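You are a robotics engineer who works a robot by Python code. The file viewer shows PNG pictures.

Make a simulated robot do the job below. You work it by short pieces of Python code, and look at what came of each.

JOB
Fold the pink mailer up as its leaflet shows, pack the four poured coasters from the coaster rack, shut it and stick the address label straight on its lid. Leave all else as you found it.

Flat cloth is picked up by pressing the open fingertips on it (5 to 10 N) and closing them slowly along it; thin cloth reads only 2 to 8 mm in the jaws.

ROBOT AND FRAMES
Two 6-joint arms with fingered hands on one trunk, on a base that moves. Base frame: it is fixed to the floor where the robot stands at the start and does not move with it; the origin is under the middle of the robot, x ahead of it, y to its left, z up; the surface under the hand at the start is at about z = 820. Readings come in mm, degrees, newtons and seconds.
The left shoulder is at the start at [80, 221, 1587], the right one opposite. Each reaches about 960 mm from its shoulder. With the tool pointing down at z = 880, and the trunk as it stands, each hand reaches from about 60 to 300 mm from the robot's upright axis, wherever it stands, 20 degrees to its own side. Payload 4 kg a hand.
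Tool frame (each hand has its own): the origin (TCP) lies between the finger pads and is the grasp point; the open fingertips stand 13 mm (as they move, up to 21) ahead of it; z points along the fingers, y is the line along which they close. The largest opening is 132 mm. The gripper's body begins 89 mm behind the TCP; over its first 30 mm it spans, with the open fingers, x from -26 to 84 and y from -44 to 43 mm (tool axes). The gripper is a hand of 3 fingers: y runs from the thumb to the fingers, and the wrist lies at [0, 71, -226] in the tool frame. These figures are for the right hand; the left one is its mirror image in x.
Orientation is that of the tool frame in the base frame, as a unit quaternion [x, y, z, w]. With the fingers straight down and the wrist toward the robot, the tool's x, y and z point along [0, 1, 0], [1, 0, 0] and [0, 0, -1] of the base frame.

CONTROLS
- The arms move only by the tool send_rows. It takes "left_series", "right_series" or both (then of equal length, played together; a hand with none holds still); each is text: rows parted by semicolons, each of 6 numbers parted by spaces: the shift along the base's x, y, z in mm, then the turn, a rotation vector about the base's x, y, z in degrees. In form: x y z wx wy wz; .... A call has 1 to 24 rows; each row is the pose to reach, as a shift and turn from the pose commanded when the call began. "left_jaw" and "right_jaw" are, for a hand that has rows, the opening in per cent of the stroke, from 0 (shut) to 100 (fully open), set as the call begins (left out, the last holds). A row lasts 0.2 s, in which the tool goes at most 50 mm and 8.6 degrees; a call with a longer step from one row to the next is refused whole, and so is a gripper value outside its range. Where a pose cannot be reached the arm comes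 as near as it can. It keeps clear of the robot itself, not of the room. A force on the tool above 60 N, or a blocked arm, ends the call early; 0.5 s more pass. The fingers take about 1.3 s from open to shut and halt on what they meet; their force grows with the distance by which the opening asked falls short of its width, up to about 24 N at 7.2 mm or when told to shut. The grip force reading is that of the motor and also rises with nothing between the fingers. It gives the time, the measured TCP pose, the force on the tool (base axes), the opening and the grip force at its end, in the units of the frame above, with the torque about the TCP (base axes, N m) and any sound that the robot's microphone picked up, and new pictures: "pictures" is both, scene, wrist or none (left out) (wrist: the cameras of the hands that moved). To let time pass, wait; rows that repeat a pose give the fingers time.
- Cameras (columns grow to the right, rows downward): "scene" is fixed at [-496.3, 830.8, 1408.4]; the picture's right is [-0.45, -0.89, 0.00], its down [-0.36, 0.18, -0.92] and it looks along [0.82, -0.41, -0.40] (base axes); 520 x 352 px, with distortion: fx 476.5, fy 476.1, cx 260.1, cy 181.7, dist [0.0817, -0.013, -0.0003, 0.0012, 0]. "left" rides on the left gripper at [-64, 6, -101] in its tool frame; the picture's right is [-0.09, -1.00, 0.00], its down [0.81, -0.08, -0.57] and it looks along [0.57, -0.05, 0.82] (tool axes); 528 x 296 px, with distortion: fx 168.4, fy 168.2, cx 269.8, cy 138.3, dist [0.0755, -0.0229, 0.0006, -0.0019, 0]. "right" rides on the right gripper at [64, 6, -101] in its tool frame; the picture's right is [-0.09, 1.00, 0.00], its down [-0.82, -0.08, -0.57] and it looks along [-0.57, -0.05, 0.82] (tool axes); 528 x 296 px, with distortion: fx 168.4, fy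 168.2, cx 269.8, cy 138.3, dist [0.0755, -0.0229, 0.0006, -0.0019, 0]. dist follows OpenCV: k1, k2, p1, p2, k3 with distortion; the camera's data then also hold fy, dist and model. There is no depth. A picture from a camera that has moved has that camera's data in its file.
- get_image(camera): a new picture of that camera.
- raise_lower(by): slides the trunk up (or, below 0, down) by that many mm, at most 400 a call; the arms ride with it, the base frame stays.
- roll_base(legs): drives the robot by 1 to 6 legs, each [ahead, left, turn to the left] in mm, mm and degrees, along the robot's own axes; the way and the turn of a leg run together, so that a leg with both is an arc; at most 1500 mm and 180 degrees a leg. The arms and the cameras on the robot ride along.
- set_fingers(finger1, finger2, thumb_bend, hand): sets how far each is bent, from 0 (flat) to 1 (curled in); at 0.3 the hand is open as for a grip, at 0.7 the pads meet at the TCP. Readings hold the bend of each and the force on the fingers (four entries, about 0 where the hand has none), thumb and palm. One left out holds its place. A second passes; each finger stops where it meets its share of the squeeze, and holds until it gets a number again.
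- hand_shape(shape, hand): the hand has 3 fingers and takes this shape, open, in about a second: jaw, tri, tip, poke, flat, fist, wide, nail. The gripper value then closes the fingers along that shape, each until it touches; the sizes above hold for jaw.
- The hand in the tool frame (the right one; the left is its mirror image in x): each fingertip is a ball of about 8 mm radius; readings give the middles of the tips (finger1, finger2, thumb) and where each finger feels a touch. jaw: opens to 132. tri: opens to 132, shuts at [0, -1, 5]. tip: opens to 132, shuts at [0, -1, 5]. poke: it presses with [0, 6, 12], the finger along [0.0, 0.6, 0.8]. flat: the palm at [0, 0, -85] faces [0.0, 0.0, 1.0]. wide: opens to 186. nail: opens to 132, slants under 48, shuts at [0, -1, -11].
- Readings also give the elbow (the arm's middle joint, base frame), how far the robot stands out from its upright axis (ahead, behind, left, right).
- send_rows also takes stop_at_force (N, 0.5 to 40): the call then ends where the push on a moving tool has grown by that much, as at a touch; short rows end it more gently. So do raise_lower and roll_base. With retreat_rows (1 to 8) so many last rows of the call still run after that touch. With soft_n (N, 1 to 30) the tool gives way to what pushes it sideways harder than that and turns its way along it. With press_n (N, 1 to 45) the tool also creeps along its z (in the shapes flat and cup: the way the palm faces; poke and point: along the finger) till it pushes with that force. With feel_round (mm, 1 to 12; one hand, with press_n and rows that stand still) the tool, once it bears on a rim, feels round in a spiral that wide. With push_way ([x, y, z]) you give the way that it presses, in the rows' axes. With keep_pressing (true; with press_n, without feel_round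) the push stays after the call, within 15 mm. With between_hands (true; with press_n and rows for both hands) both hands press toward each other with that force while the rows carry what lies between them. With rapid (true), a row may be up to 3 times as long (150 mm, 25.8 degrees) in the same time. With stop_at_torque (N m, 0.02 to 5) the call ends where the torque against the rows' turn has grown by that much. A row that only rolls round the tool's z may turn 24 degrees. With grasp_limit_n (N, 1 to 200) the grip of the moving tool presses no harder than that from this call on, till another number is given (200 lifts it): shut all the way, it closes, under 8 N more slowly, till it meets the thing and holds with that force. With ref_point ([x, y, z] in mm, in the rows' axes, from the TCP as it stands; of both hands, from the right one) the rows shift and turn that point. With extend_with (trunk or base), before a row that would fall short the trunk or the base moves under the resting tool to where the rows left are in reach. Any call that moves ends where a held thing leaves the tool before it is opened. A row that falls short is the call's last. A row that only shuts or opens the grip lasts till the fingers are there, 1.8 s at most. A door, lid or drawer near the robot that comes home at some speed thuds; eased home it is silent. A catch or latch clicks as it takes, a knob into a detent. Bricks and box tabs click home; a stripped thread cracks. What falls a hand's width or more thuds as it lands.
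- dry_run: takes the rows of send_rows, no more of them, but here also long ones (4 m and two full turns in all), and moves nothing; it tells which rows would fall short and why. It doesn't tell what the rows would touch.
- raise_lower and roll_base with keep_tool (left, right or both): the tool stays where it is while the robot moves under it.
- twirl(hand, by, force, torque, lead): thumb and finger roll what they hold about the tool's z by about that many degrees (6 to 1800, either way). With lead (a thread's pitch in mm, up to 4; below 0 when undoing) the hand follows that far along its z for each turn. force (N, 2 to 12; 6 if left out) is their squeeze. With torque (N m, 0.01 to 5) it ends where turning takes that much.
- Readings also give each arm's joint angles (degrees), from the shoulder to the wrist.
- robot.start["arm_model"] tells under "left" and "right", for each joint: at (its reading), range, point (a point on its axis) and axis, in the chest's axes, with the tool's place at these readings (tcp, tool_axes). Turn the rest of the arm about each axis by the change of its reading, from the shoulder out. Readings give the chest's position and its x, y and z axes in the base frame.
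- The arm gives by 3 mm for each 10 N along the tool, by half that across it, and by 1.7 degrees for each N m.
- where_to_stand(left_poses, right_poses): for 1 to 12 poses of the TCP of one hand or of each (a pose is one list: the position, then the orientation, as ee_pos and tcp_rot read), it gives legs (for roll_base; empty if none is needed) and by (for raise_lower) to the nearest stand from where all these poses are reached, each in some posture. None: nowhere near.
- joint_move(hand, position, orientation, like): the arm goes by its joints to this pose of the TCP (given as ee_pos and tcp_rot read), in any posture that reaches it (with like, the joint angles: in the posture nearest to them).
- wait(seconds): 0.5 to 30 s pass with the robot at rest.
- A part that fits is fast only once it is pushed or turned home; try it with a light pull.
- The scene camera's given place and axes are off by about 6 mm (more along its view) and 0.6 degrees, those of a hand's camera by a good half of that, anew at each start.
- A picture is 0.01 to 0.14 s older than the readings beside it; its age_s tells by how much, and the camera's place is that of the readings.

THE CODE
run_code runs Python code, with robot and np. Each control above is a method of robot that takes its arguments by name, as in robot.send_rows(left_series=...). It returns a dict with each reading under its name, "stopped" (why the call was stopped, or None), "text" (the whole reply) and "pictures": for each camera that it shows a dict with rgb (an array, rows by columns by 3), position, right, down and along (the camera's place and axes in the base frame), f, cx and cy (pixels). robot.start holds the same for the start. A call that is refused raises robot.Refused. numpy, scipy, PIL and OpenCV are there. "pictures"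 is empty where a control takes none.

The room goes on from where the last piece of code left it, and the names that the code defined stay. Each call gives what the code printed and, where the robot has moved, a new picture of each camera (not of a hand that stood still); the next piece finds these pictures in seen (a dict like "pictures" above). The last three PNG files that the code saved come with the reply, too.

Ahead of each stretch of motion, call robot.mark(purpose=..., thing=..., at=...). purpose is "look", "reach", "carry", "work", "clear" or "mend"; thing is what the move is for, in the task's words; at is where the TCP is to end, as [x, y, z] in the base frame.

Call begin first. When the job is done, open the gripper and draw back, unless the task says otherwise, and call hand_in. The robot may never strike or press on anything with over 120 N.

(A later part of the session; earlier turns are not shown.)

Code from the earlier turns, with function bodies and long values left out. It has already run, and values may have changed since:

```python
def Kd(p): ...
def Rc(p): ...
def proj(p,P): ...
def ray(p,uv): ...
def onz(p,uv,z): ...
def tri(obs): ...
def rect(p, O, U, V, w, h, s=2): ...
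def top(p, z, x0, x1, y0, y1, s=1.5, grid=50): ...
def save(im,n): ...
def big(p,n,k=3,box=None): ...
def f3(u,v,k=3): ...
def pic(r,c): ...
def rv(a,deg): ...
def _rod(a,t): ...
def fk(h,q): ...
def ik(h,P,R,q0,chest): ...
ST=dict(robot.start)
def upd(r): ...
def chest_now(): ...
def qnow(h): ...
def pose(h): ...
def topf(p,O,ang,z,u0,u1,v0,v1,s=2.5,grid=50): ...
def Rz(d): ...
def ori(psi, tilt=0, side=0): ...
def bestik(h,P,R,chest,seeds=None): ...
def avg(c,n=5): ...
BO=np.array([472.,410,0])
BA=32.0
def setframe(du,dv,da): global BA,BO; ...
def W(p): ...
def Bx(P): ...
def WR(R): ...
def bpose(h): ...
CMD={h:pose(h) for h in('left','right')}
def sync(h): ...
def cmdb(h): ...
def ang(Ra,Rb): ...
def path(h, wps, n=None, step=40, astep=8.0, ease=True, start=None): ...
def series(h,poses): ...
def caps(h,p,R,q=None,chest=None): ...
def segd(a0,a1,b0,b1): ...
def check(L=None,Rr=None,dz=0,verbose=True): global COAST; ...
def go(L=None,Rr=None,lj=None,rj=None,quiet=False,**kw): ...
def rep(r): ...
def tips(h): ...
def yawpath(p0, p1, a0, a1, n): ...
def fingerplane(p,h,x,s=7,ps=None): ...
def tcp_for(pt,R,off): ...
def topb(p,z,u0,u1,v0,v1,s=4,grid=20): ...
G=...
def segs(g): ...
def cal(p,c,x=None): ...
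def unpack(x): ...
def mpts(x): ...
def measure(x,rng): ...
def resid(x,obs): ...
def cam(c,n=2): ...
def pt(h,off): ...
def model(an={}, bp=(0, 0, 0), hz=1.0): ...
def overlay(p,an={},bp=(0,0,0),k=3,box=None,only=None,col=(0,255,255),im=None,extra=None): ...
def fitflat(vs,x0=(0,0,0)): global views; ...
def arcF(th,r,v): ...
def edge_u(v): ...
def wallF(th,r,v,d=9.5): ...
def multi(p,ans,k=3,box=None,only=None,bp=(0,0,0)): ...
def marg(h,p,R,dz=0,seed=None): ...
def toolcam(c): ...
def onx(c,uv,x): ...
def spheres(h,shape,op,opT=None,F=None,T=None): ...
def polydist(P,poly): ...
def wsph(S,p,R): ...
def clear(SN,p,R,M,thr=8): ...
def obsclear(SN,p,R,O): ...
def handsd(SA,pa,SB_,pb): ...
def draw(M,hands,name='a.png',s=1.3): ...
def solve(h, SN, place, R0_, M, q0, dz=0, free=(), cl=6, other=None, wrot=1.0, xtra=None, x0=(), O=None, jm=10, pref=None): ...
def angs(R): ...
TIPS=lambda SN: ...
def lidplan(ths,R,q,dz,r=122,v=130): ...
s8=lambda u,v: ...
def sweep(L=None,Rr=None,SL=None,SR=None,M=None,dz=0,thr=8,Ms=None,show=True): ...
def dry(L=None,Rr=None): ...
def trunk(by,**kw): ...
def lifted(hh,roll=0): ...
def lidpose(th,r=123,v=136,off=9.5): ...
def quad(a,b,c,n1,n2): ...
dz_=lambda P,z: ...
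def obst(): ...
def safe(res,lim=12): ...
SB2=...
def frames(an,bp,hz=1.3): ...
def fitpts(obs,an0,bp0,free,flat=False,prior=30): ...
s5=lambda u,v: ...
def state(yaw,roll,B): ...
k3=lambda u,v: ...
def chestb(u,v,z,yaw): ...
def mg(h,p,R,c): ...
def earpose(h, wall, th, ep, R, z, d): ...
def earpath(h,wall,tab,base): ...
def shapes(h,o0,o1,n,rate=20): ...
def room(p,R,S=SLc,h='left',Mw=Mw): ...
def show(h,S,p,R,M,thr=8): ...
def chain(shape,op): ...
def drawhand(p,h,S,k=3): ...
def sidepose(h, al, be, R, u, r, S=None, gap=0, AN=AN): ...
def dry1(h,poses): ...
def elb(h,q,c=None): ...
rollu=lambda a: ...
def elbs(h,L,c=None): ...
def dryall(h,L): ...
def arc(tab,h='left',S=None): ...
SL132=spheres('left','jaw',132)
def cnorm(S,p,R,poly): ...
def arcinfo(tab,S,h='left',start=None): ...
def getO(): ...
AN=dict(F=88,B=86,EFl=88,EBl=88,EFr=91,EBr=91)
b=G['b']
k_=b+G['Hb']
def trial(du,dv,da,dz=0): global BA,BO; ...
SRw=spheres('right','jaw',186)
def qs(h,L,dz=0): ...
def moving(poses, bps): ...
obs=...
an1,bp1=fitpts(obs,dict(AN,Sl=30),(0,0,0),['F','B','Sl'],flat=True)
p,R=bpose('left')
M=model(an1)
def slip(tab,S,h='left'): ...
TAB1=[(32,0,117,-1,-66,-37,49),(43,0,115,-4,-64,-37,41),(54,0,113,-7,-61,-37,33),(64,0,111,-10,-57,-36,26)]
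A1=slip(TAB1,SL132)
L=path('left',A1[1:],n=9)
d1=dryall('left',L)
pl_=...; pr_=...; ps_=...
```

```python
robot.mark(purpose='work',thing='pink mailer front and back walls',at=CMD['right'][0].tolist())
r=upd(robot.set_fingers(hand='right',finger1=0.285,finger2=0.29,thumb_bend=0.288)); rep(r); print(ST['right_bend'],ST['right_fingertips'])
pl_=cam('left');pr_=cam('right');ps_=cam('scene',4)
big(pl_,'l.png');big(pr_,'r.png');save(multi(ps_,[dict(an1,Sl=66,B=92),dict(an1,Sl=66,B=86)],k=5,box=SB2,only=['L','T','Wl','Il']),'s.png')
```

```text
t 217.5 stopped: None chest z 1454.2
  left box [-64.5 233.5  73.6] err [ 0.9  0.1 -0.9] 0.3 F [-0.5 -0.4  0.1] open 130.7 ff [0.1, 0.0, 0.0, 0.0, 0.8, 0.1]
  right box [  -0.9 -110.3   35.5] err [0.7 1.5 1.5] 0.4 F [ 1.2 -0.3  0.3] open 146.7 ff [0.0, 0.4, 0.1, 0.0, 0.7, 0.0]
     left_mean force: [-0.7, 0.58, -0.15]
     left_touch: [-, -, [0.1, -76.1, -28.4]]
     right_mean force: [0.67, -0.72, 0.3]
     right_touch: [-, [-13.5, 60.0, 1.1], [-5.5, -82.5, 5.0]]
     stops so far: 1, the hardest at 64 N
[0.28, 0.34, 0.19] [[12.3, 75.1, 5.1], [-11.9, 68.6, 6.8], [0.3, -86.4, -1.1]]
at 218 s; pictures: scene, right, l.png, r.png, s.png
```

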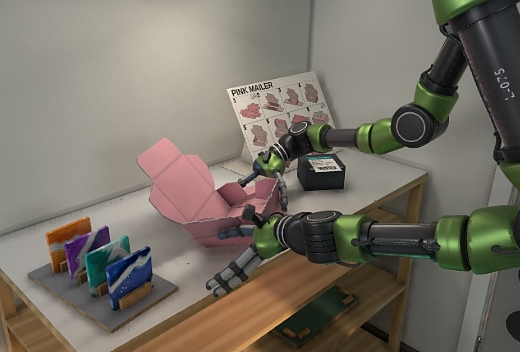

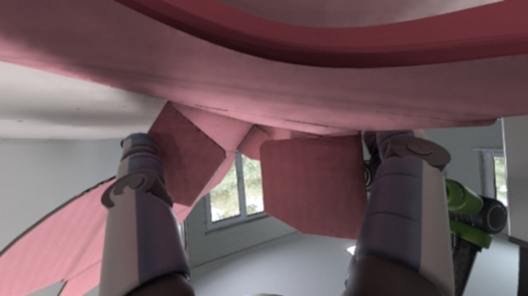

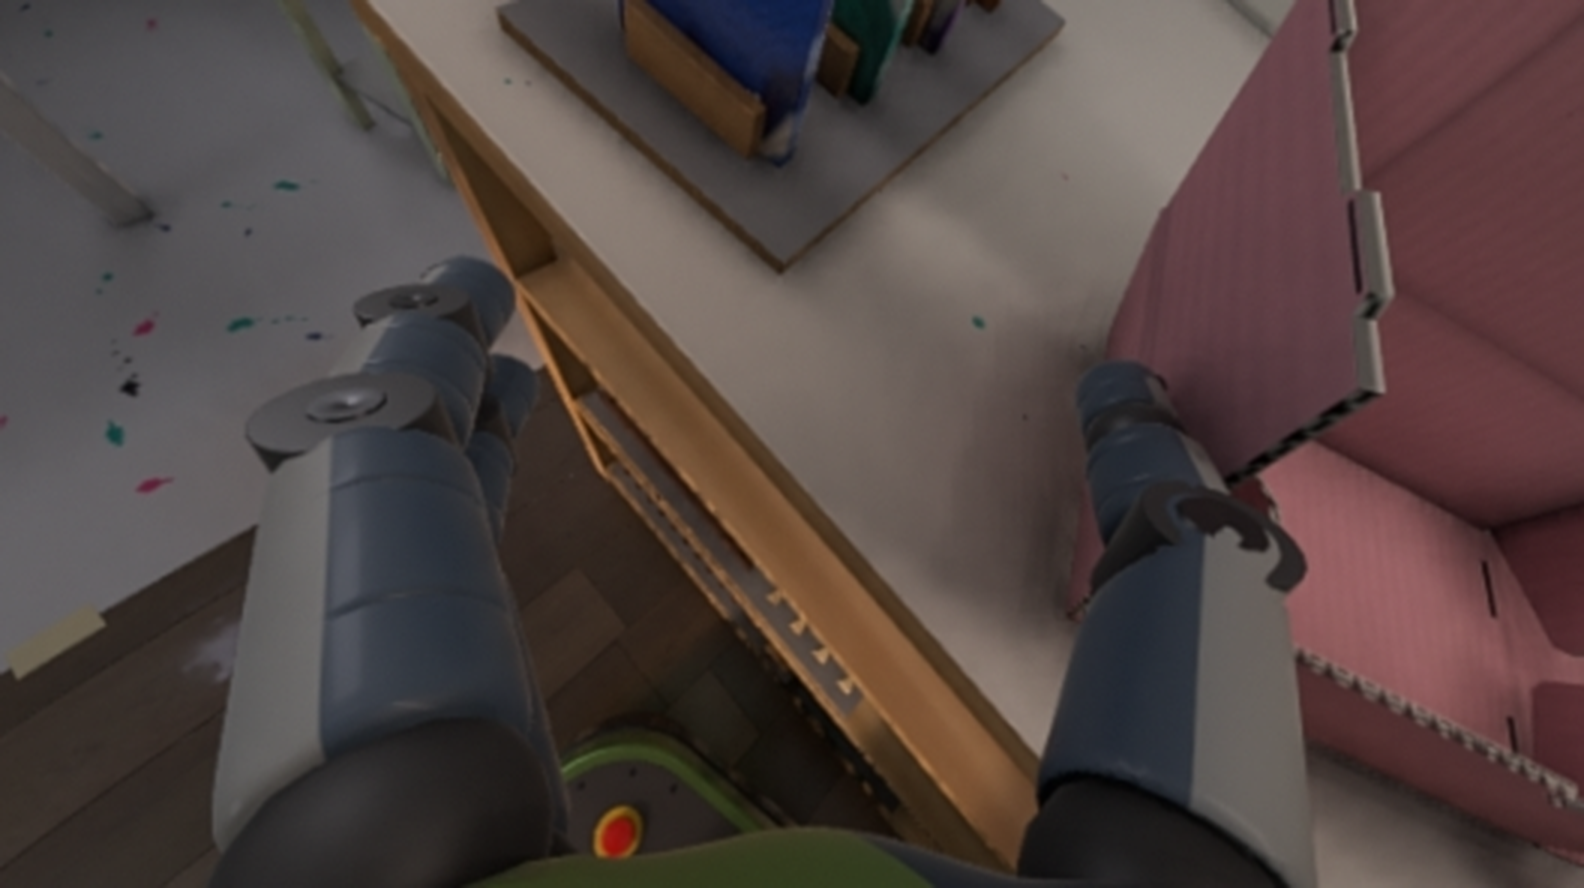

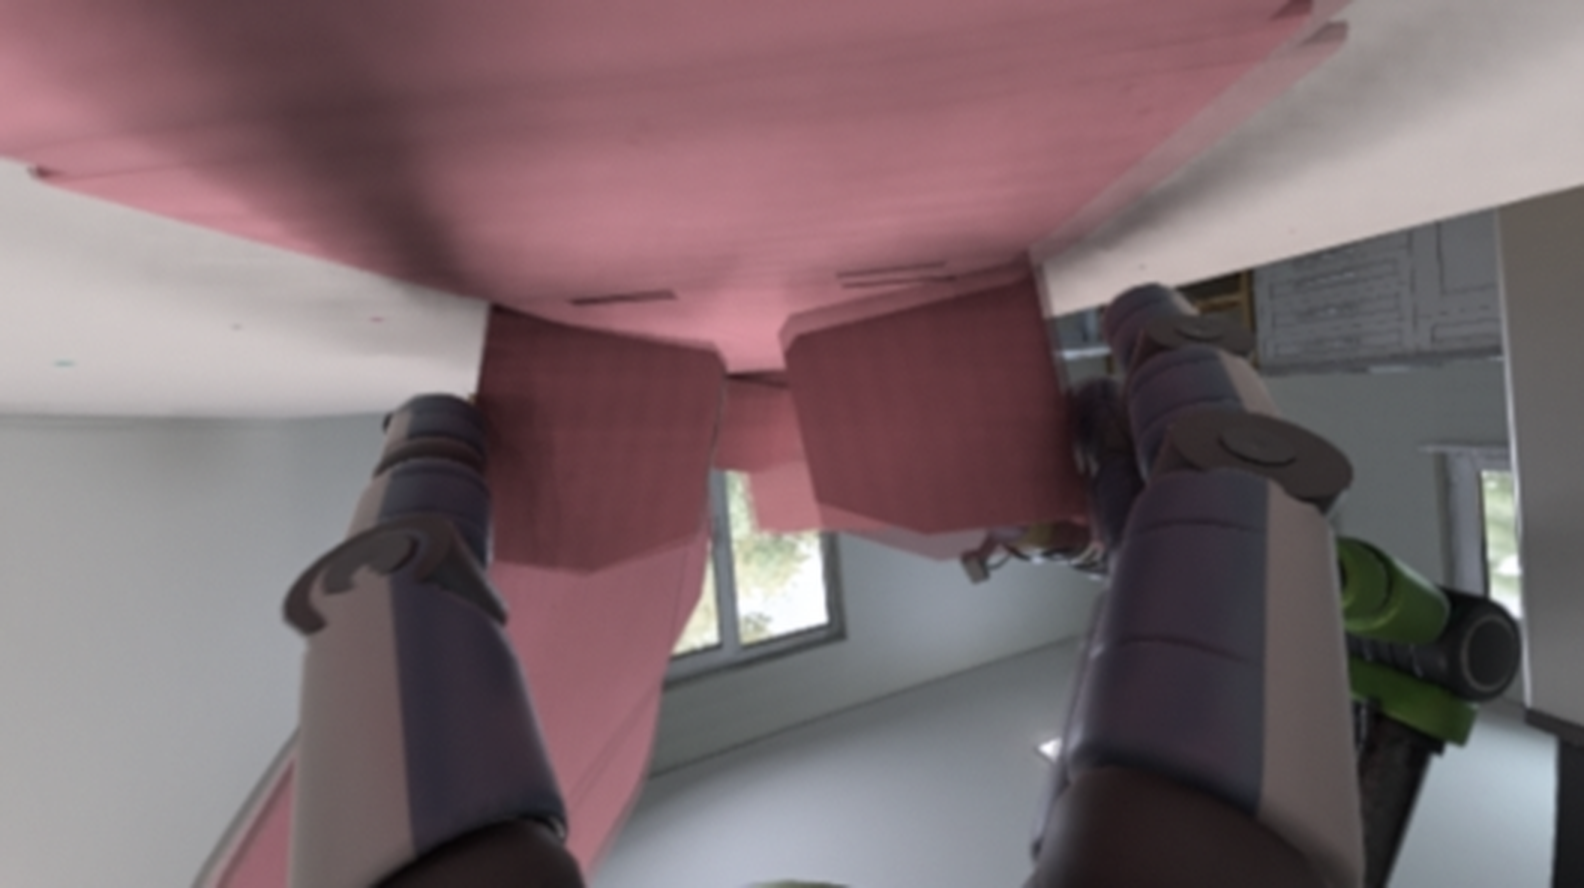

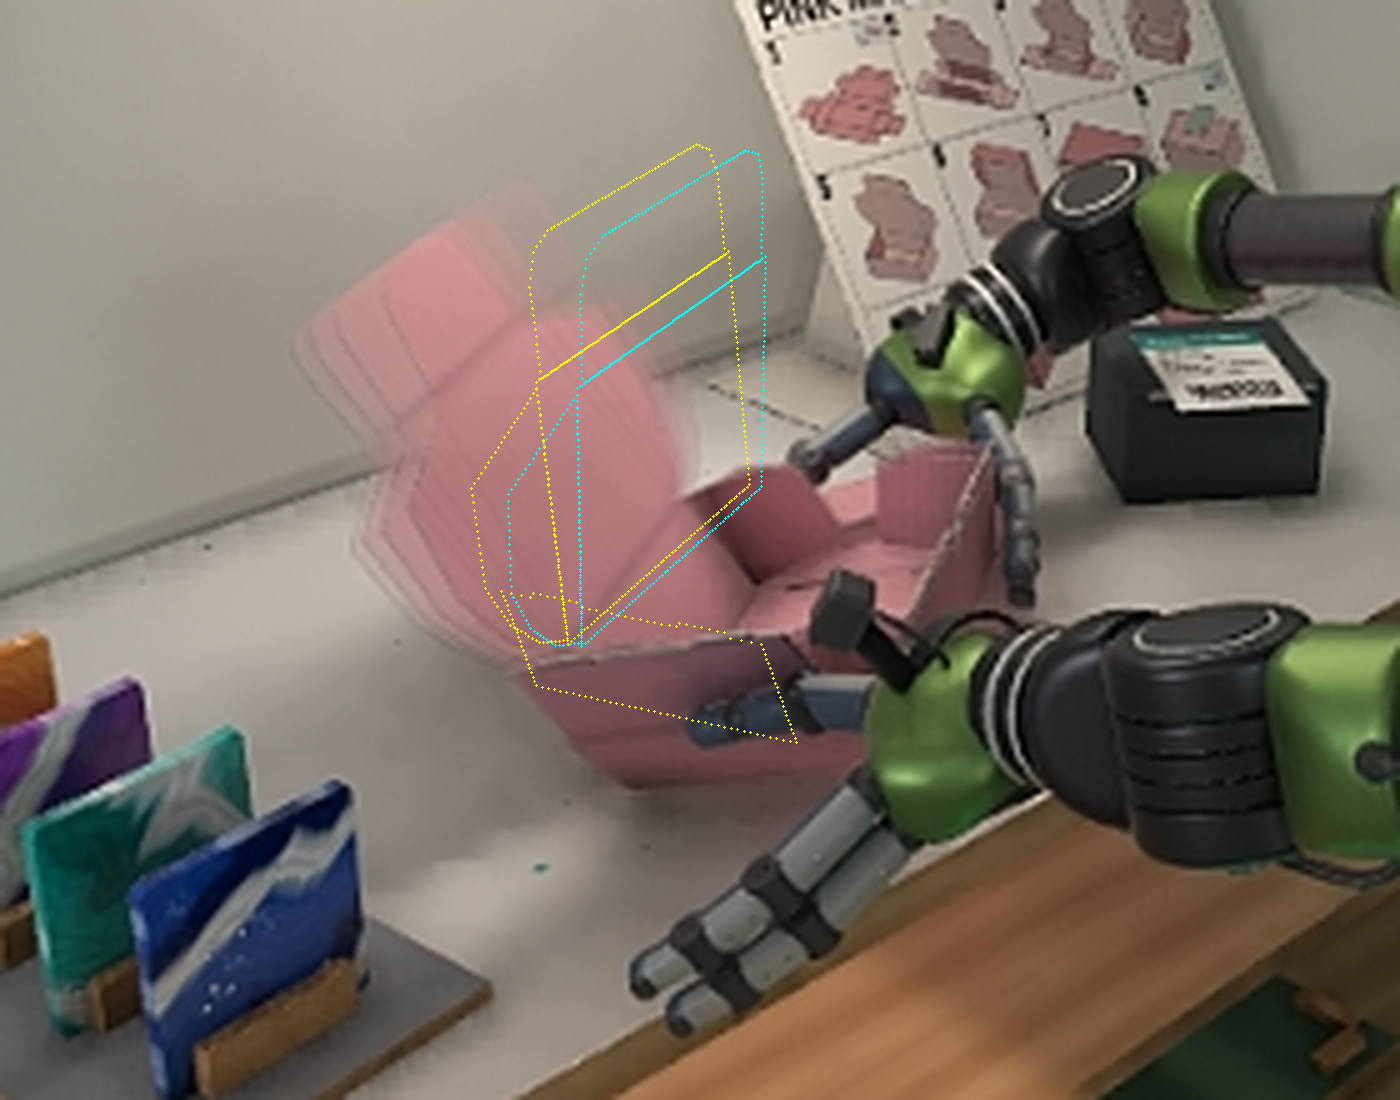

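```python
print(robot.dry_run(right_series='0 0 0 0 0 0')['text'])
pl_=cam('left');pr_=cam('right');ps_=cam('scene',4)
big(pl_,'l.png');big(pr_,'r.png');big(ps_,'s.png',5,SB2)
```

```text
every row is in reach
right fingertips at the last pose, as now bent (base frame): [[457.0, 271.0, 843.0], [448.0, 280.0, 864.0], [581.0, 380.0, 855.0]]
at 218 s; pictures: scene, l.png, r.png, s.png
```

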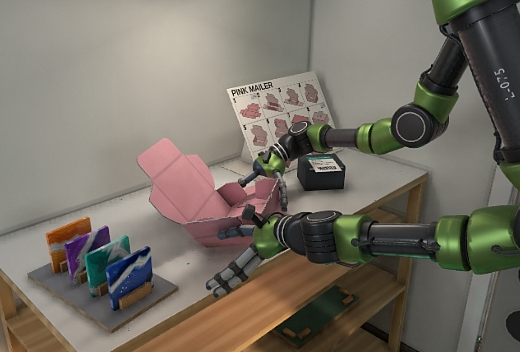

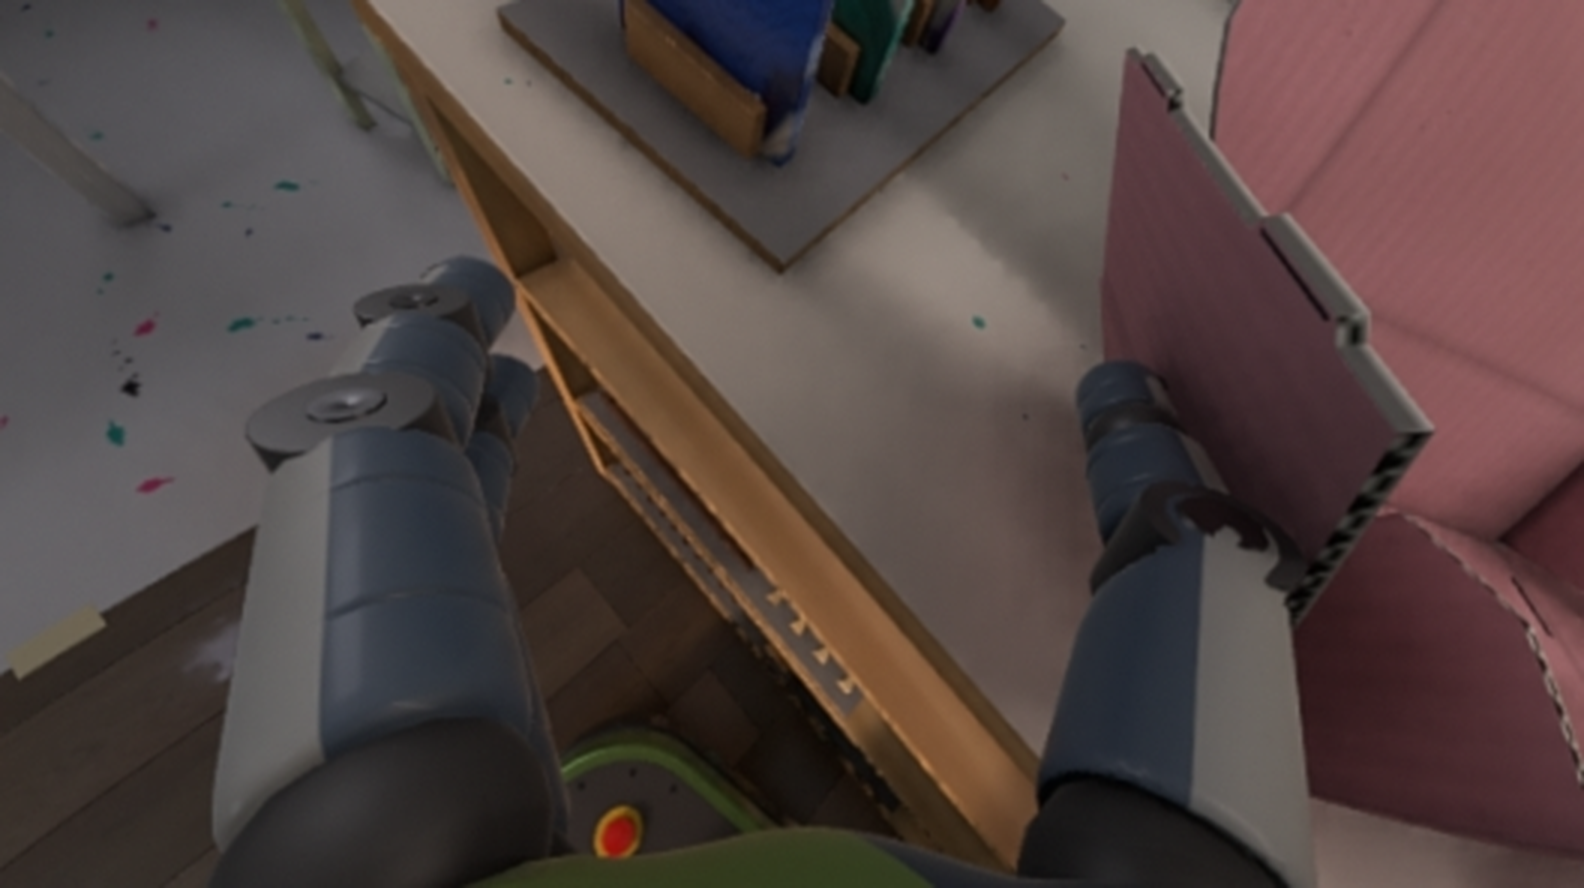

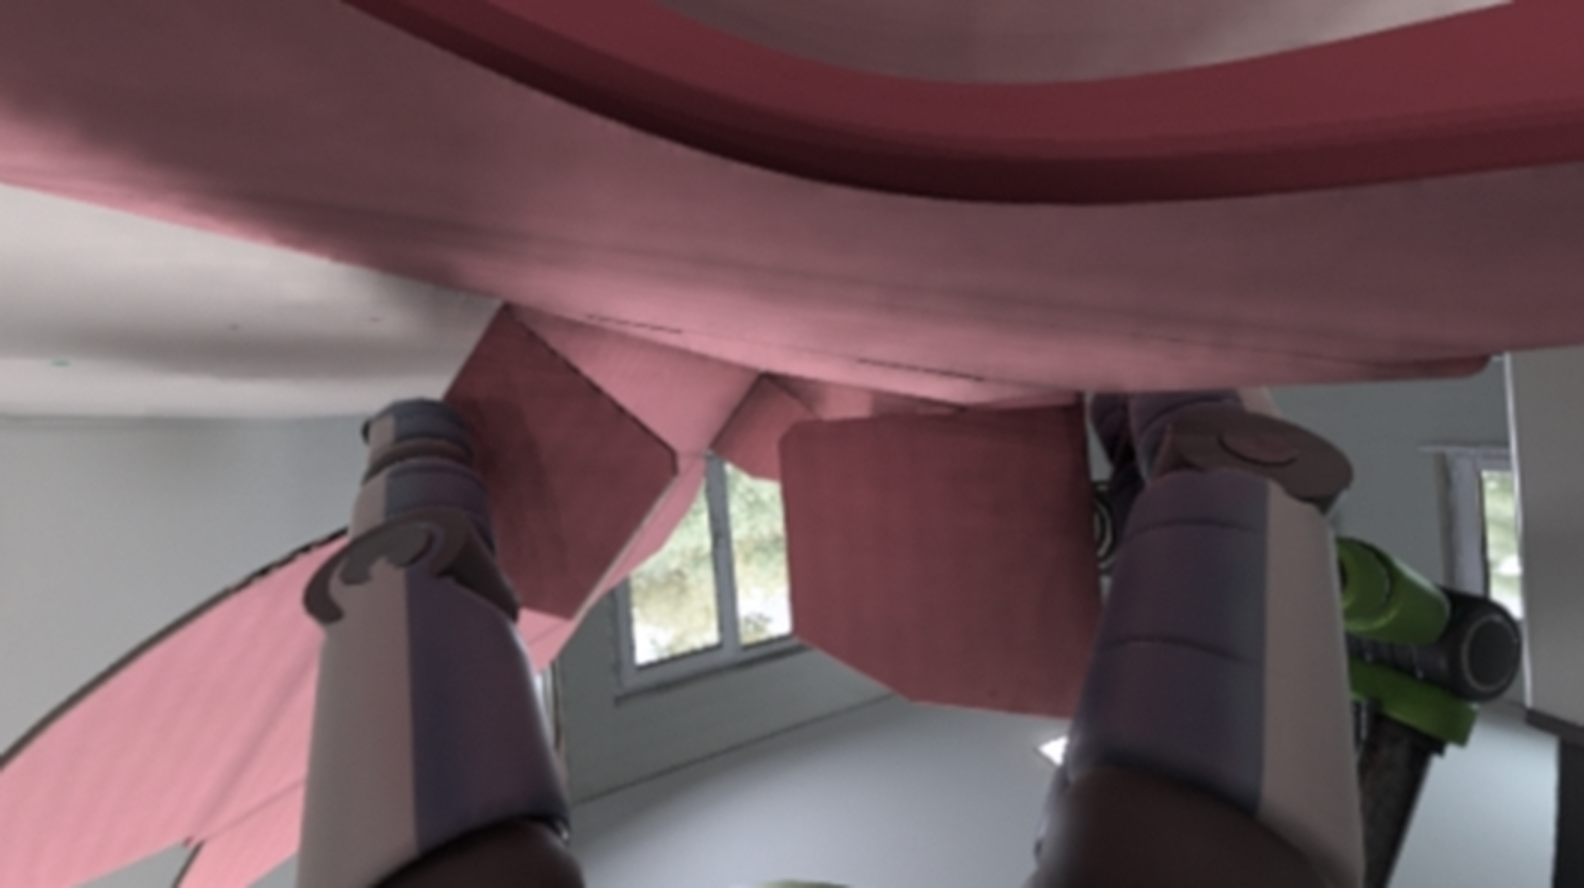

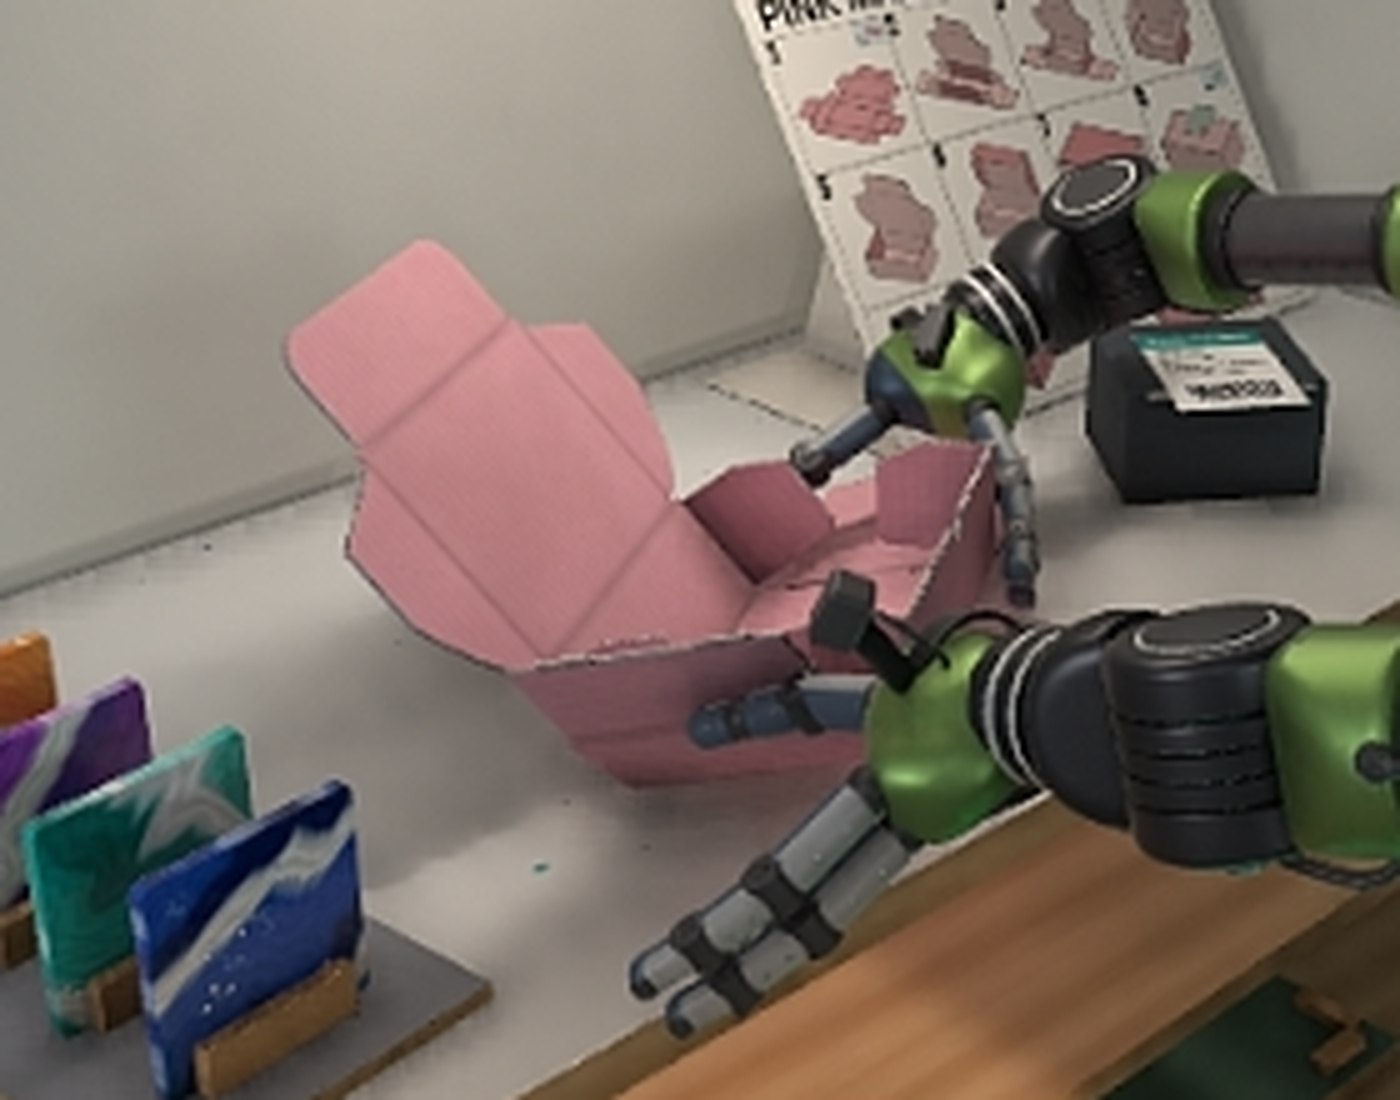

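```python
obs=[(pr_,k3(505,302),'base',b,-107),(pr_,k3(590,316),'base',46,-102),(pr_,k3(685,331),'base',23,-102),(pr_,k3(860,360),'base',-23,-102),(pr_,k3(985,380),'base',-46,-102),(pr_,k3(762,373),'base',b,106),
(pr_,k3(675,460),'EBr',b+3,-G['eo']),(pr_,k3(570,617),'EBr',b+49,-G['eo']),
(pr_,k3(782,428),'EFr',-b-3,-G['eo']),(pr_,k3(792,636),'EFr',-b-49,-G['eo']),(pr_,k3(910,700),'EFr',-130.3,-143),
(ps_,s5(362,447),'L',G['lid'],G['w']),(ps_,s5(515,320),'L',G['lid'],-G['w']),(ps_,s5(672,500),'L',k_,-G['w']),(ps_,s5(508,670),'Il',61,G['so']),(ps_,s5(585,324),'Wr',237,-G['wo']),(ps_,s5(346,545),'Wl',237,G['wo']),(ps_,s5(630,785),'base',b,108),(ps_,s5(755,585),'base',b,-106),(ps_,s5(995,445),'F',-134.8,-G['e']),
(pl_,k3(1134,52),'Il',61,G['so']),(pl_,k3(1425,432),'Il',-61,G['so']),(pl_,k3(1505,538),'base',b,-106)]
an1,bp1=fitpts(obs,dict(AN,Sl=50,B=63,F=78),(0,0,0,20,0,17),['F','B','Sl','EBr','EFr'])
M=model(an1,bp1)
print({k:float(np.round(M[k][:,2].min(),1)) for k in M})
SRn=spheres('right','jaw',134,opT=146)
print(clear(SL132,*bpose('left'),M)); print(clear(SRn,*bpose('right'),M)); print(clear(SRw,*bpose('right'),M))
save(overlay(ps_,an1,bp1,k=5,box=SB2),'s.png')
print(np.round(M['base']),np.round(M['Il'][[1,10]]))
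```

```text
bp [-11.5 -10.6   9.8  20.6   1.5  15.2] {'F': 75.8, 'B': 64.6, 'EFl': 88, 'EBl': 88, 'EFr': 88.7, 'EBr': 83.7, 'Sl': 48.5} err [0.9 0.9 2.3 1.5 5.5 1.2 1.6 1.4 0.2 1.3 1.9 1.  0.6 0.9 1.  0.9 0.8 0.8
 1.3 1.6 2.7 0.4 5.7]
{'base': 1.2, 'F': 36.3, 'B': 1.3, 'L': 52.4, 'T': 150.8, 'EFl': 43.8, 'EBl': 9.1, 'Wl': 59.0, 'Sl': 6.7, 'Pl': 58.1, 'Il': 63.1, 'EFr': 38.2, 'EBr': 3.6, 'Wr': 53.9, 'Sr': -0.8, 'Pr': 0.0, 'Ir': -1.0}
{('th1', 'Il'): 5.3, ('th3', 'Il'): 5.9, ('th2', 'Il'): 4.4, ('thtip', 'Il'): 6.3}
{('f23', 'base'): 7.9, ('f2tip', 'base'): 7.2, ('f13', 'base'): 4.1, ('f12', 'base'): 1.1, ('f23', 'F'): 1.6, ('f22', 'F'): -3.0, ('f12', 'F'): 2.2, ('f21', 'F'): 7.1, ('f13', 'F'): 4.1, ('f2tip', 'F'): 5.6, ('thtip', 'B'): 6.0, ('f22', 'EFr'): -3.0, ('f21', 'EFr'): 7.1, ('f13', 'EFr'): 5.1, ('f12', 'EFr'): 2.3, ('thtip', 'EBr'): -4.8, ('th3', 'EBr'): -1.3, ('th2', 'EBr'): 5.0, ('f12', 'Sr'): -0.3, ('f13', 'Sr'): 3.7, ('f11', 'Sr'): 6.8, ('cam', 'Ir'): -5.3}
{('cam', 'Ir'): -5.3}
[[ -56. -129.   36.]
 [  70. -106.    1.]
 [  34.  107.    7.]
 [ -93.   85.   42.]] [[-76. 180. 145.]
 [ 40. 201. 113.]]
at 218 s; pictures: s.png
```

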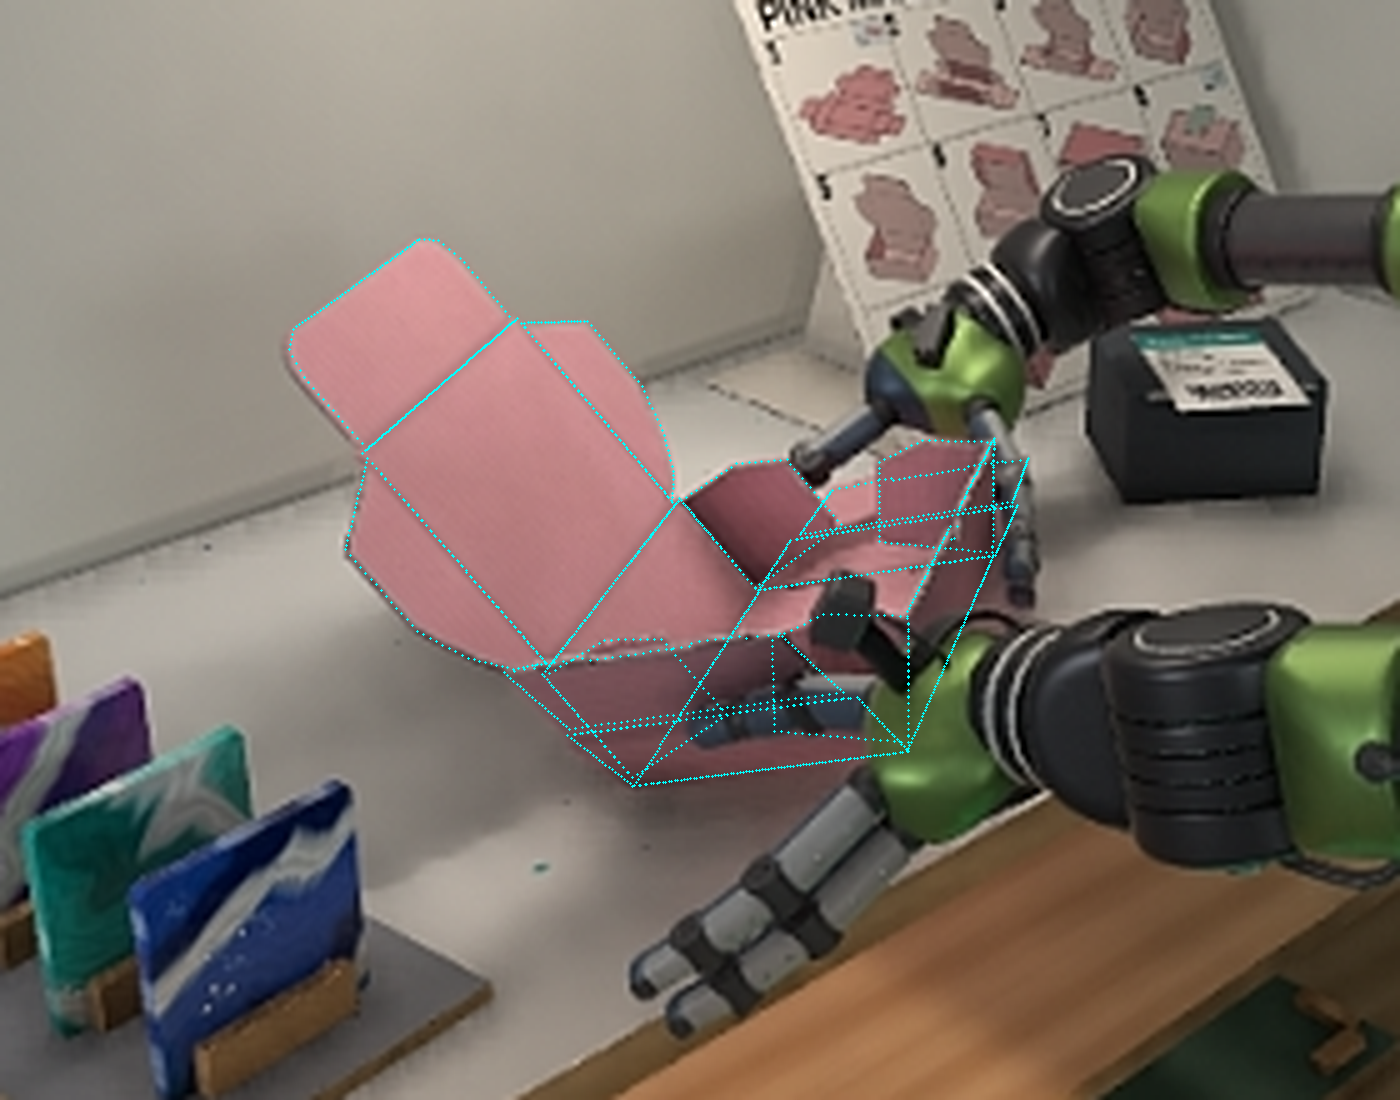

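```python
ch=chest_now()
for h in CMD: print(h,np.round(cmdb(h)[0],1),np.round(bpose(h)[0],1))
Mp=model(an1,bp1); Mfl=model(dict(an1,Sl=46),(-13,-10.6,9.8))
Rh=ori(105,5,-32)
p0,R0l=cmdb('left')
L=path('left',[(np.array([-68,254,80.]),ori(116,-8,-57)),(np.array([-68,252,140.]),ori(118,-6,-52)),(np.array([-50,170,185.]),ori(112,0,-42)),(np.array([-30,60,165.]),Rh),(np.array([-28,35,140.]),Rh)],step=30,astep=6)
L=path('left',[(np.array([-68,254,80.]),ori(116,-8,-57))],n=3)+path('left',[(np.array([-68,252,140.]),ori(118,-6,-52)),(np.array([-50,170,185.]),ori(112,0,-42)),(np.array([-30,60,165.]),Rh),(np.array([-28,35,140.]),Rh)],step=35,start=(np.array([-68,254,80.]),ori(116,-8,-57)))
pr,Rr=cmdb('right'); RR=path('right',[(pr+[-12,-14,0],Rr)],n=3)
for MM in(Mp,Mfl): res=sweep(L,RR,shapes('left',132,50,len(L),18),SRw,MM,thr=8)
print(elbs('left',L)); print(dryall('left',L),dryall('right',RR))
```

```text
left [-65.4 233.4  74.5] [-64.5 233.5  73.6]
right [  -1.6 -111.7   34. ] [  -0.9 -110.3   35.5]
12 rows {'l singular': (8.6, 2), 'r cam-Ir': (-9.8, 2), 'l th1-Il': (0.8, 3), 'l th2-Il': (6.0, 3), 'l J4': (12.3, 6)}
  end q {'left': [-31, -9, 118, -3, -64, 136], 'right': [9, 10, 67, 67, -64, 155]}
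12 rows {'l singular': (8.6, 2), 'l th1-Il': (-5.4, 2), 'l th3-Il': (-9.5, 0), 'l th2-Il': (-10.8, 1), 'l thtip-Il': (-5.7, 0), 'r f22-F': (4.0, 0), 'r f22-EFr': (4.0, 0), 'l J4': (12.3, 6)}
  end q {'left': [-31, -9, 118, -3, -64, 136], 'right': [9, 10, 67, 67, -64, 155]}
[(-130, 219), (-131, 220), (-132, 221), (-139, 225), (-136, 233), (-114, 253), (-83, 262), (-48, 262), (-15, 258), (17, 247), (48, 234), (58, 230)]
every row is in reach every row is in reach
at 218 s; pictures: scene
```

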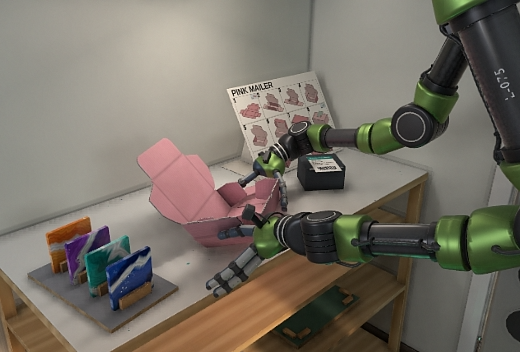

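```python
w0=(np.array([-80,282,82.]),ori(116,-8,-57))
L=path('left',[w0],n=4)+path('left',[(np.array([-80,280,140.]),ori(116,-6,-52)),(np.array([-55,190,190.]),ori(112,0,-42)),(np.array([-32,70,170.]),Rh),(np.array([-28,35,140.]),Rh)],step=35,start=w0)
for MM in(Mp,Mfl): res=sweep(L[2:],RR,shapes('left',132,50,len(L),18)[2:],SRw,MM,thr=8)
print(elbs('left',L)); d1,d2=dryall('left',L),dryall('right',RR); print(d1,d2)
if 'every row' in d1 and 'every row' in d2 and safe(res):
    robot.mark(purpose='mend',thing='pink mailer',at=W(L[-1][0]).tolist())
    r=go(L,RR,lj=38,rj=100)
```

```text
12 rows {'r cam-Ir': (-9.8, 2), 'l J4': (9.4, 6)}
  end q {'left': [-31, -9, 118, -3, -64, 136], 'right': [9, 10, 67, 67, -64, 155]}
12 rows {'r f22-F': (4.0, 0), 'r f22-EFr': (4.0, 0), 'l J4': (9.4, 6)}
  end q {'left': [-31, -9, 118, -3, -64, 136], 'right': [9, 10, 67, 67, -64, 155]}
[(-133, 207), (-136, 194), (-137, 180), (-138, 165), (-145, 162), (-147, 175), (-136, 217), (-110, 243), (-75, 254), (-42, 258), (-9, 254), (22, 244), (46, 235), (58, 230)]
left hand would fall short: row 4, 5, 6 (row 4: the arm would meet the robot's body; short by 13.0 mm and 1.0 degrees; another posture of the arm reaches the last pose; with extend_with the robot look every row is in reach
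at 218 s; pictures: scene
```

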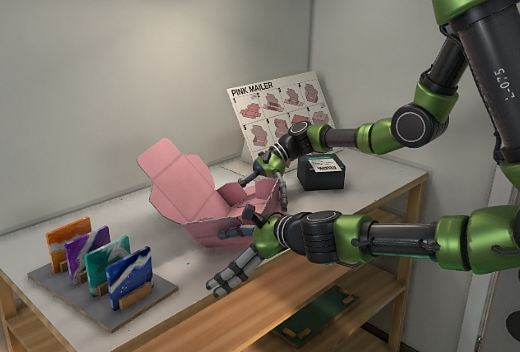

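```python
w0=(np.array([-80,270,82.]),ori(118,-6,-59))
L=path('left',[w0],n=4)+path('left',[(np.array([-82,266,140.]),ori(119,-5,-54)),(np.array([-55,185,188.]),ori(112,0,-42)),(np.array([-32,70,170.]),Rh),(np.array([-28,35,140.]),Rh)],step=35,start=w0)
for MM in(Mp,Mfl): res=sweep(L[2:],RR,shapes('left',132,50,len(L),18)[2:],SRw,MM,thr=8)
print(elbs('left',L),qs('left',L)[:7]); d1,d2=dryall('left',L),dryall('right',RR); print(d1,d2)
if 'every row' in d1 and 'every row' in d2 and safe(res):
    robot.mark(purpose='mend',thing='pink mailer',at=W(L[-1][0]).tolist())
    r=go(L,RR,lj=38,rj=100)
```

```text
12 rows {'l singular': (5.0, 1), 'r cam-Ir': (-9.8, 2), 'l J4': (10.0, 6)}
  end q {'left': [-31, -9, 118, -3, -64, 136], 'right': [9, 10, 67, 67, -64, 155]}
12 rows {'l singular': (5.0, 1), 'l th1-Il': (-1.6, 0), 'l th2-Il': (1.2, 0), 'r f22-F': (4.0, 0), 'r f22-EFr': (4.0, 0), 'l J4': (10.0, 6)}
  end q {'left': [-31, -9, 118, -3, -64, 136], 'right': [9, 10, 67, 67, -64, 155]}
[(-132, 219), (-136, 220), (-139, 221), (-142, 222), (-151, 223), (-152, 229), (-132, 248), (-105, 256), (-71, 257), (-39, 259), (-6, 254), (24, 244), (46, 235), (58, 230)] [[0, -39, 112, 82, -12, 33], [0, -40, 113, 79, -9, 36], [-1, -41, 114, 75, -7, 40], [-1, -41, 114, 66, -5, 48], [-1, -43, 122, 23, -12, 93], [-2, -43, 129, 11, -20, 107], [-8, -40, 133, 4, -31, 117]]
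every row is in reach every row is in reach
t 222.3 stopped: None chest z 1452.0
  left box [-28.8  33.  141.4] err [-0.8 -2.   1.4] 0.2 F [ 0.4 -0.7  0.1] open 50.1 ff [0.0, 0.1, 0.1, 0.0, 0.0, 0.0]
  right box [ -13.8 -125.    34.4] err [-0.3  0.8  0.4] 0.4 F [0.  0.8 0.4] open 185.4 ff [0.0, 0.1, 0.0, 0.0, 0.0, 0.0]
     left joints allow a turn about the tool's z of: [70.0, -20.0]
     right joints allow a turn about the tool's z of: [10.0, -70.0]
     stops so far: 1, the hardest at 64 N
at 222 s; pictures: scene, right, left
```

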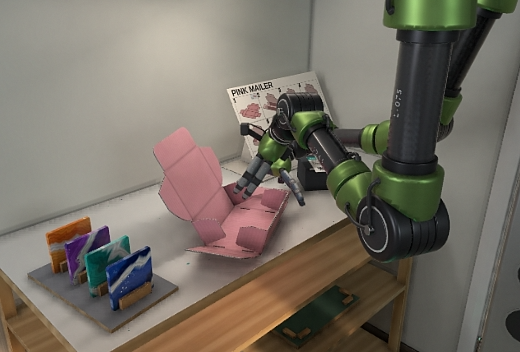

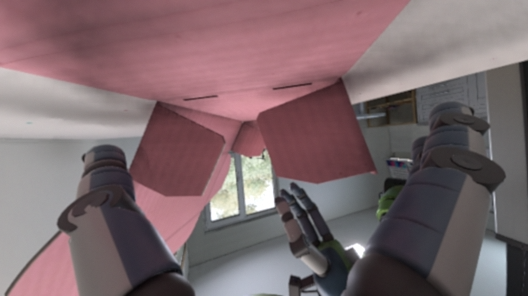

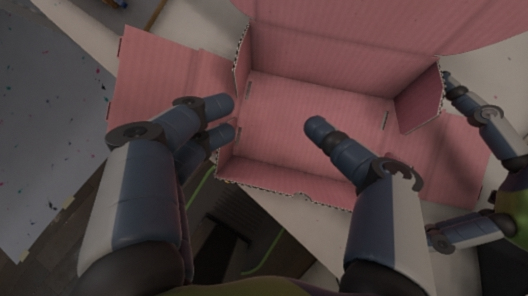

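```python
pl_=cam('left');pr_=cam('right');ps_=cam('scene',4)
big(pl_,'l.png');big(pr_,'r.png');big(ps_,'s.png',5,SB2)
```

```text
at 222 s; pictures: l.png, r.png, s.png
```

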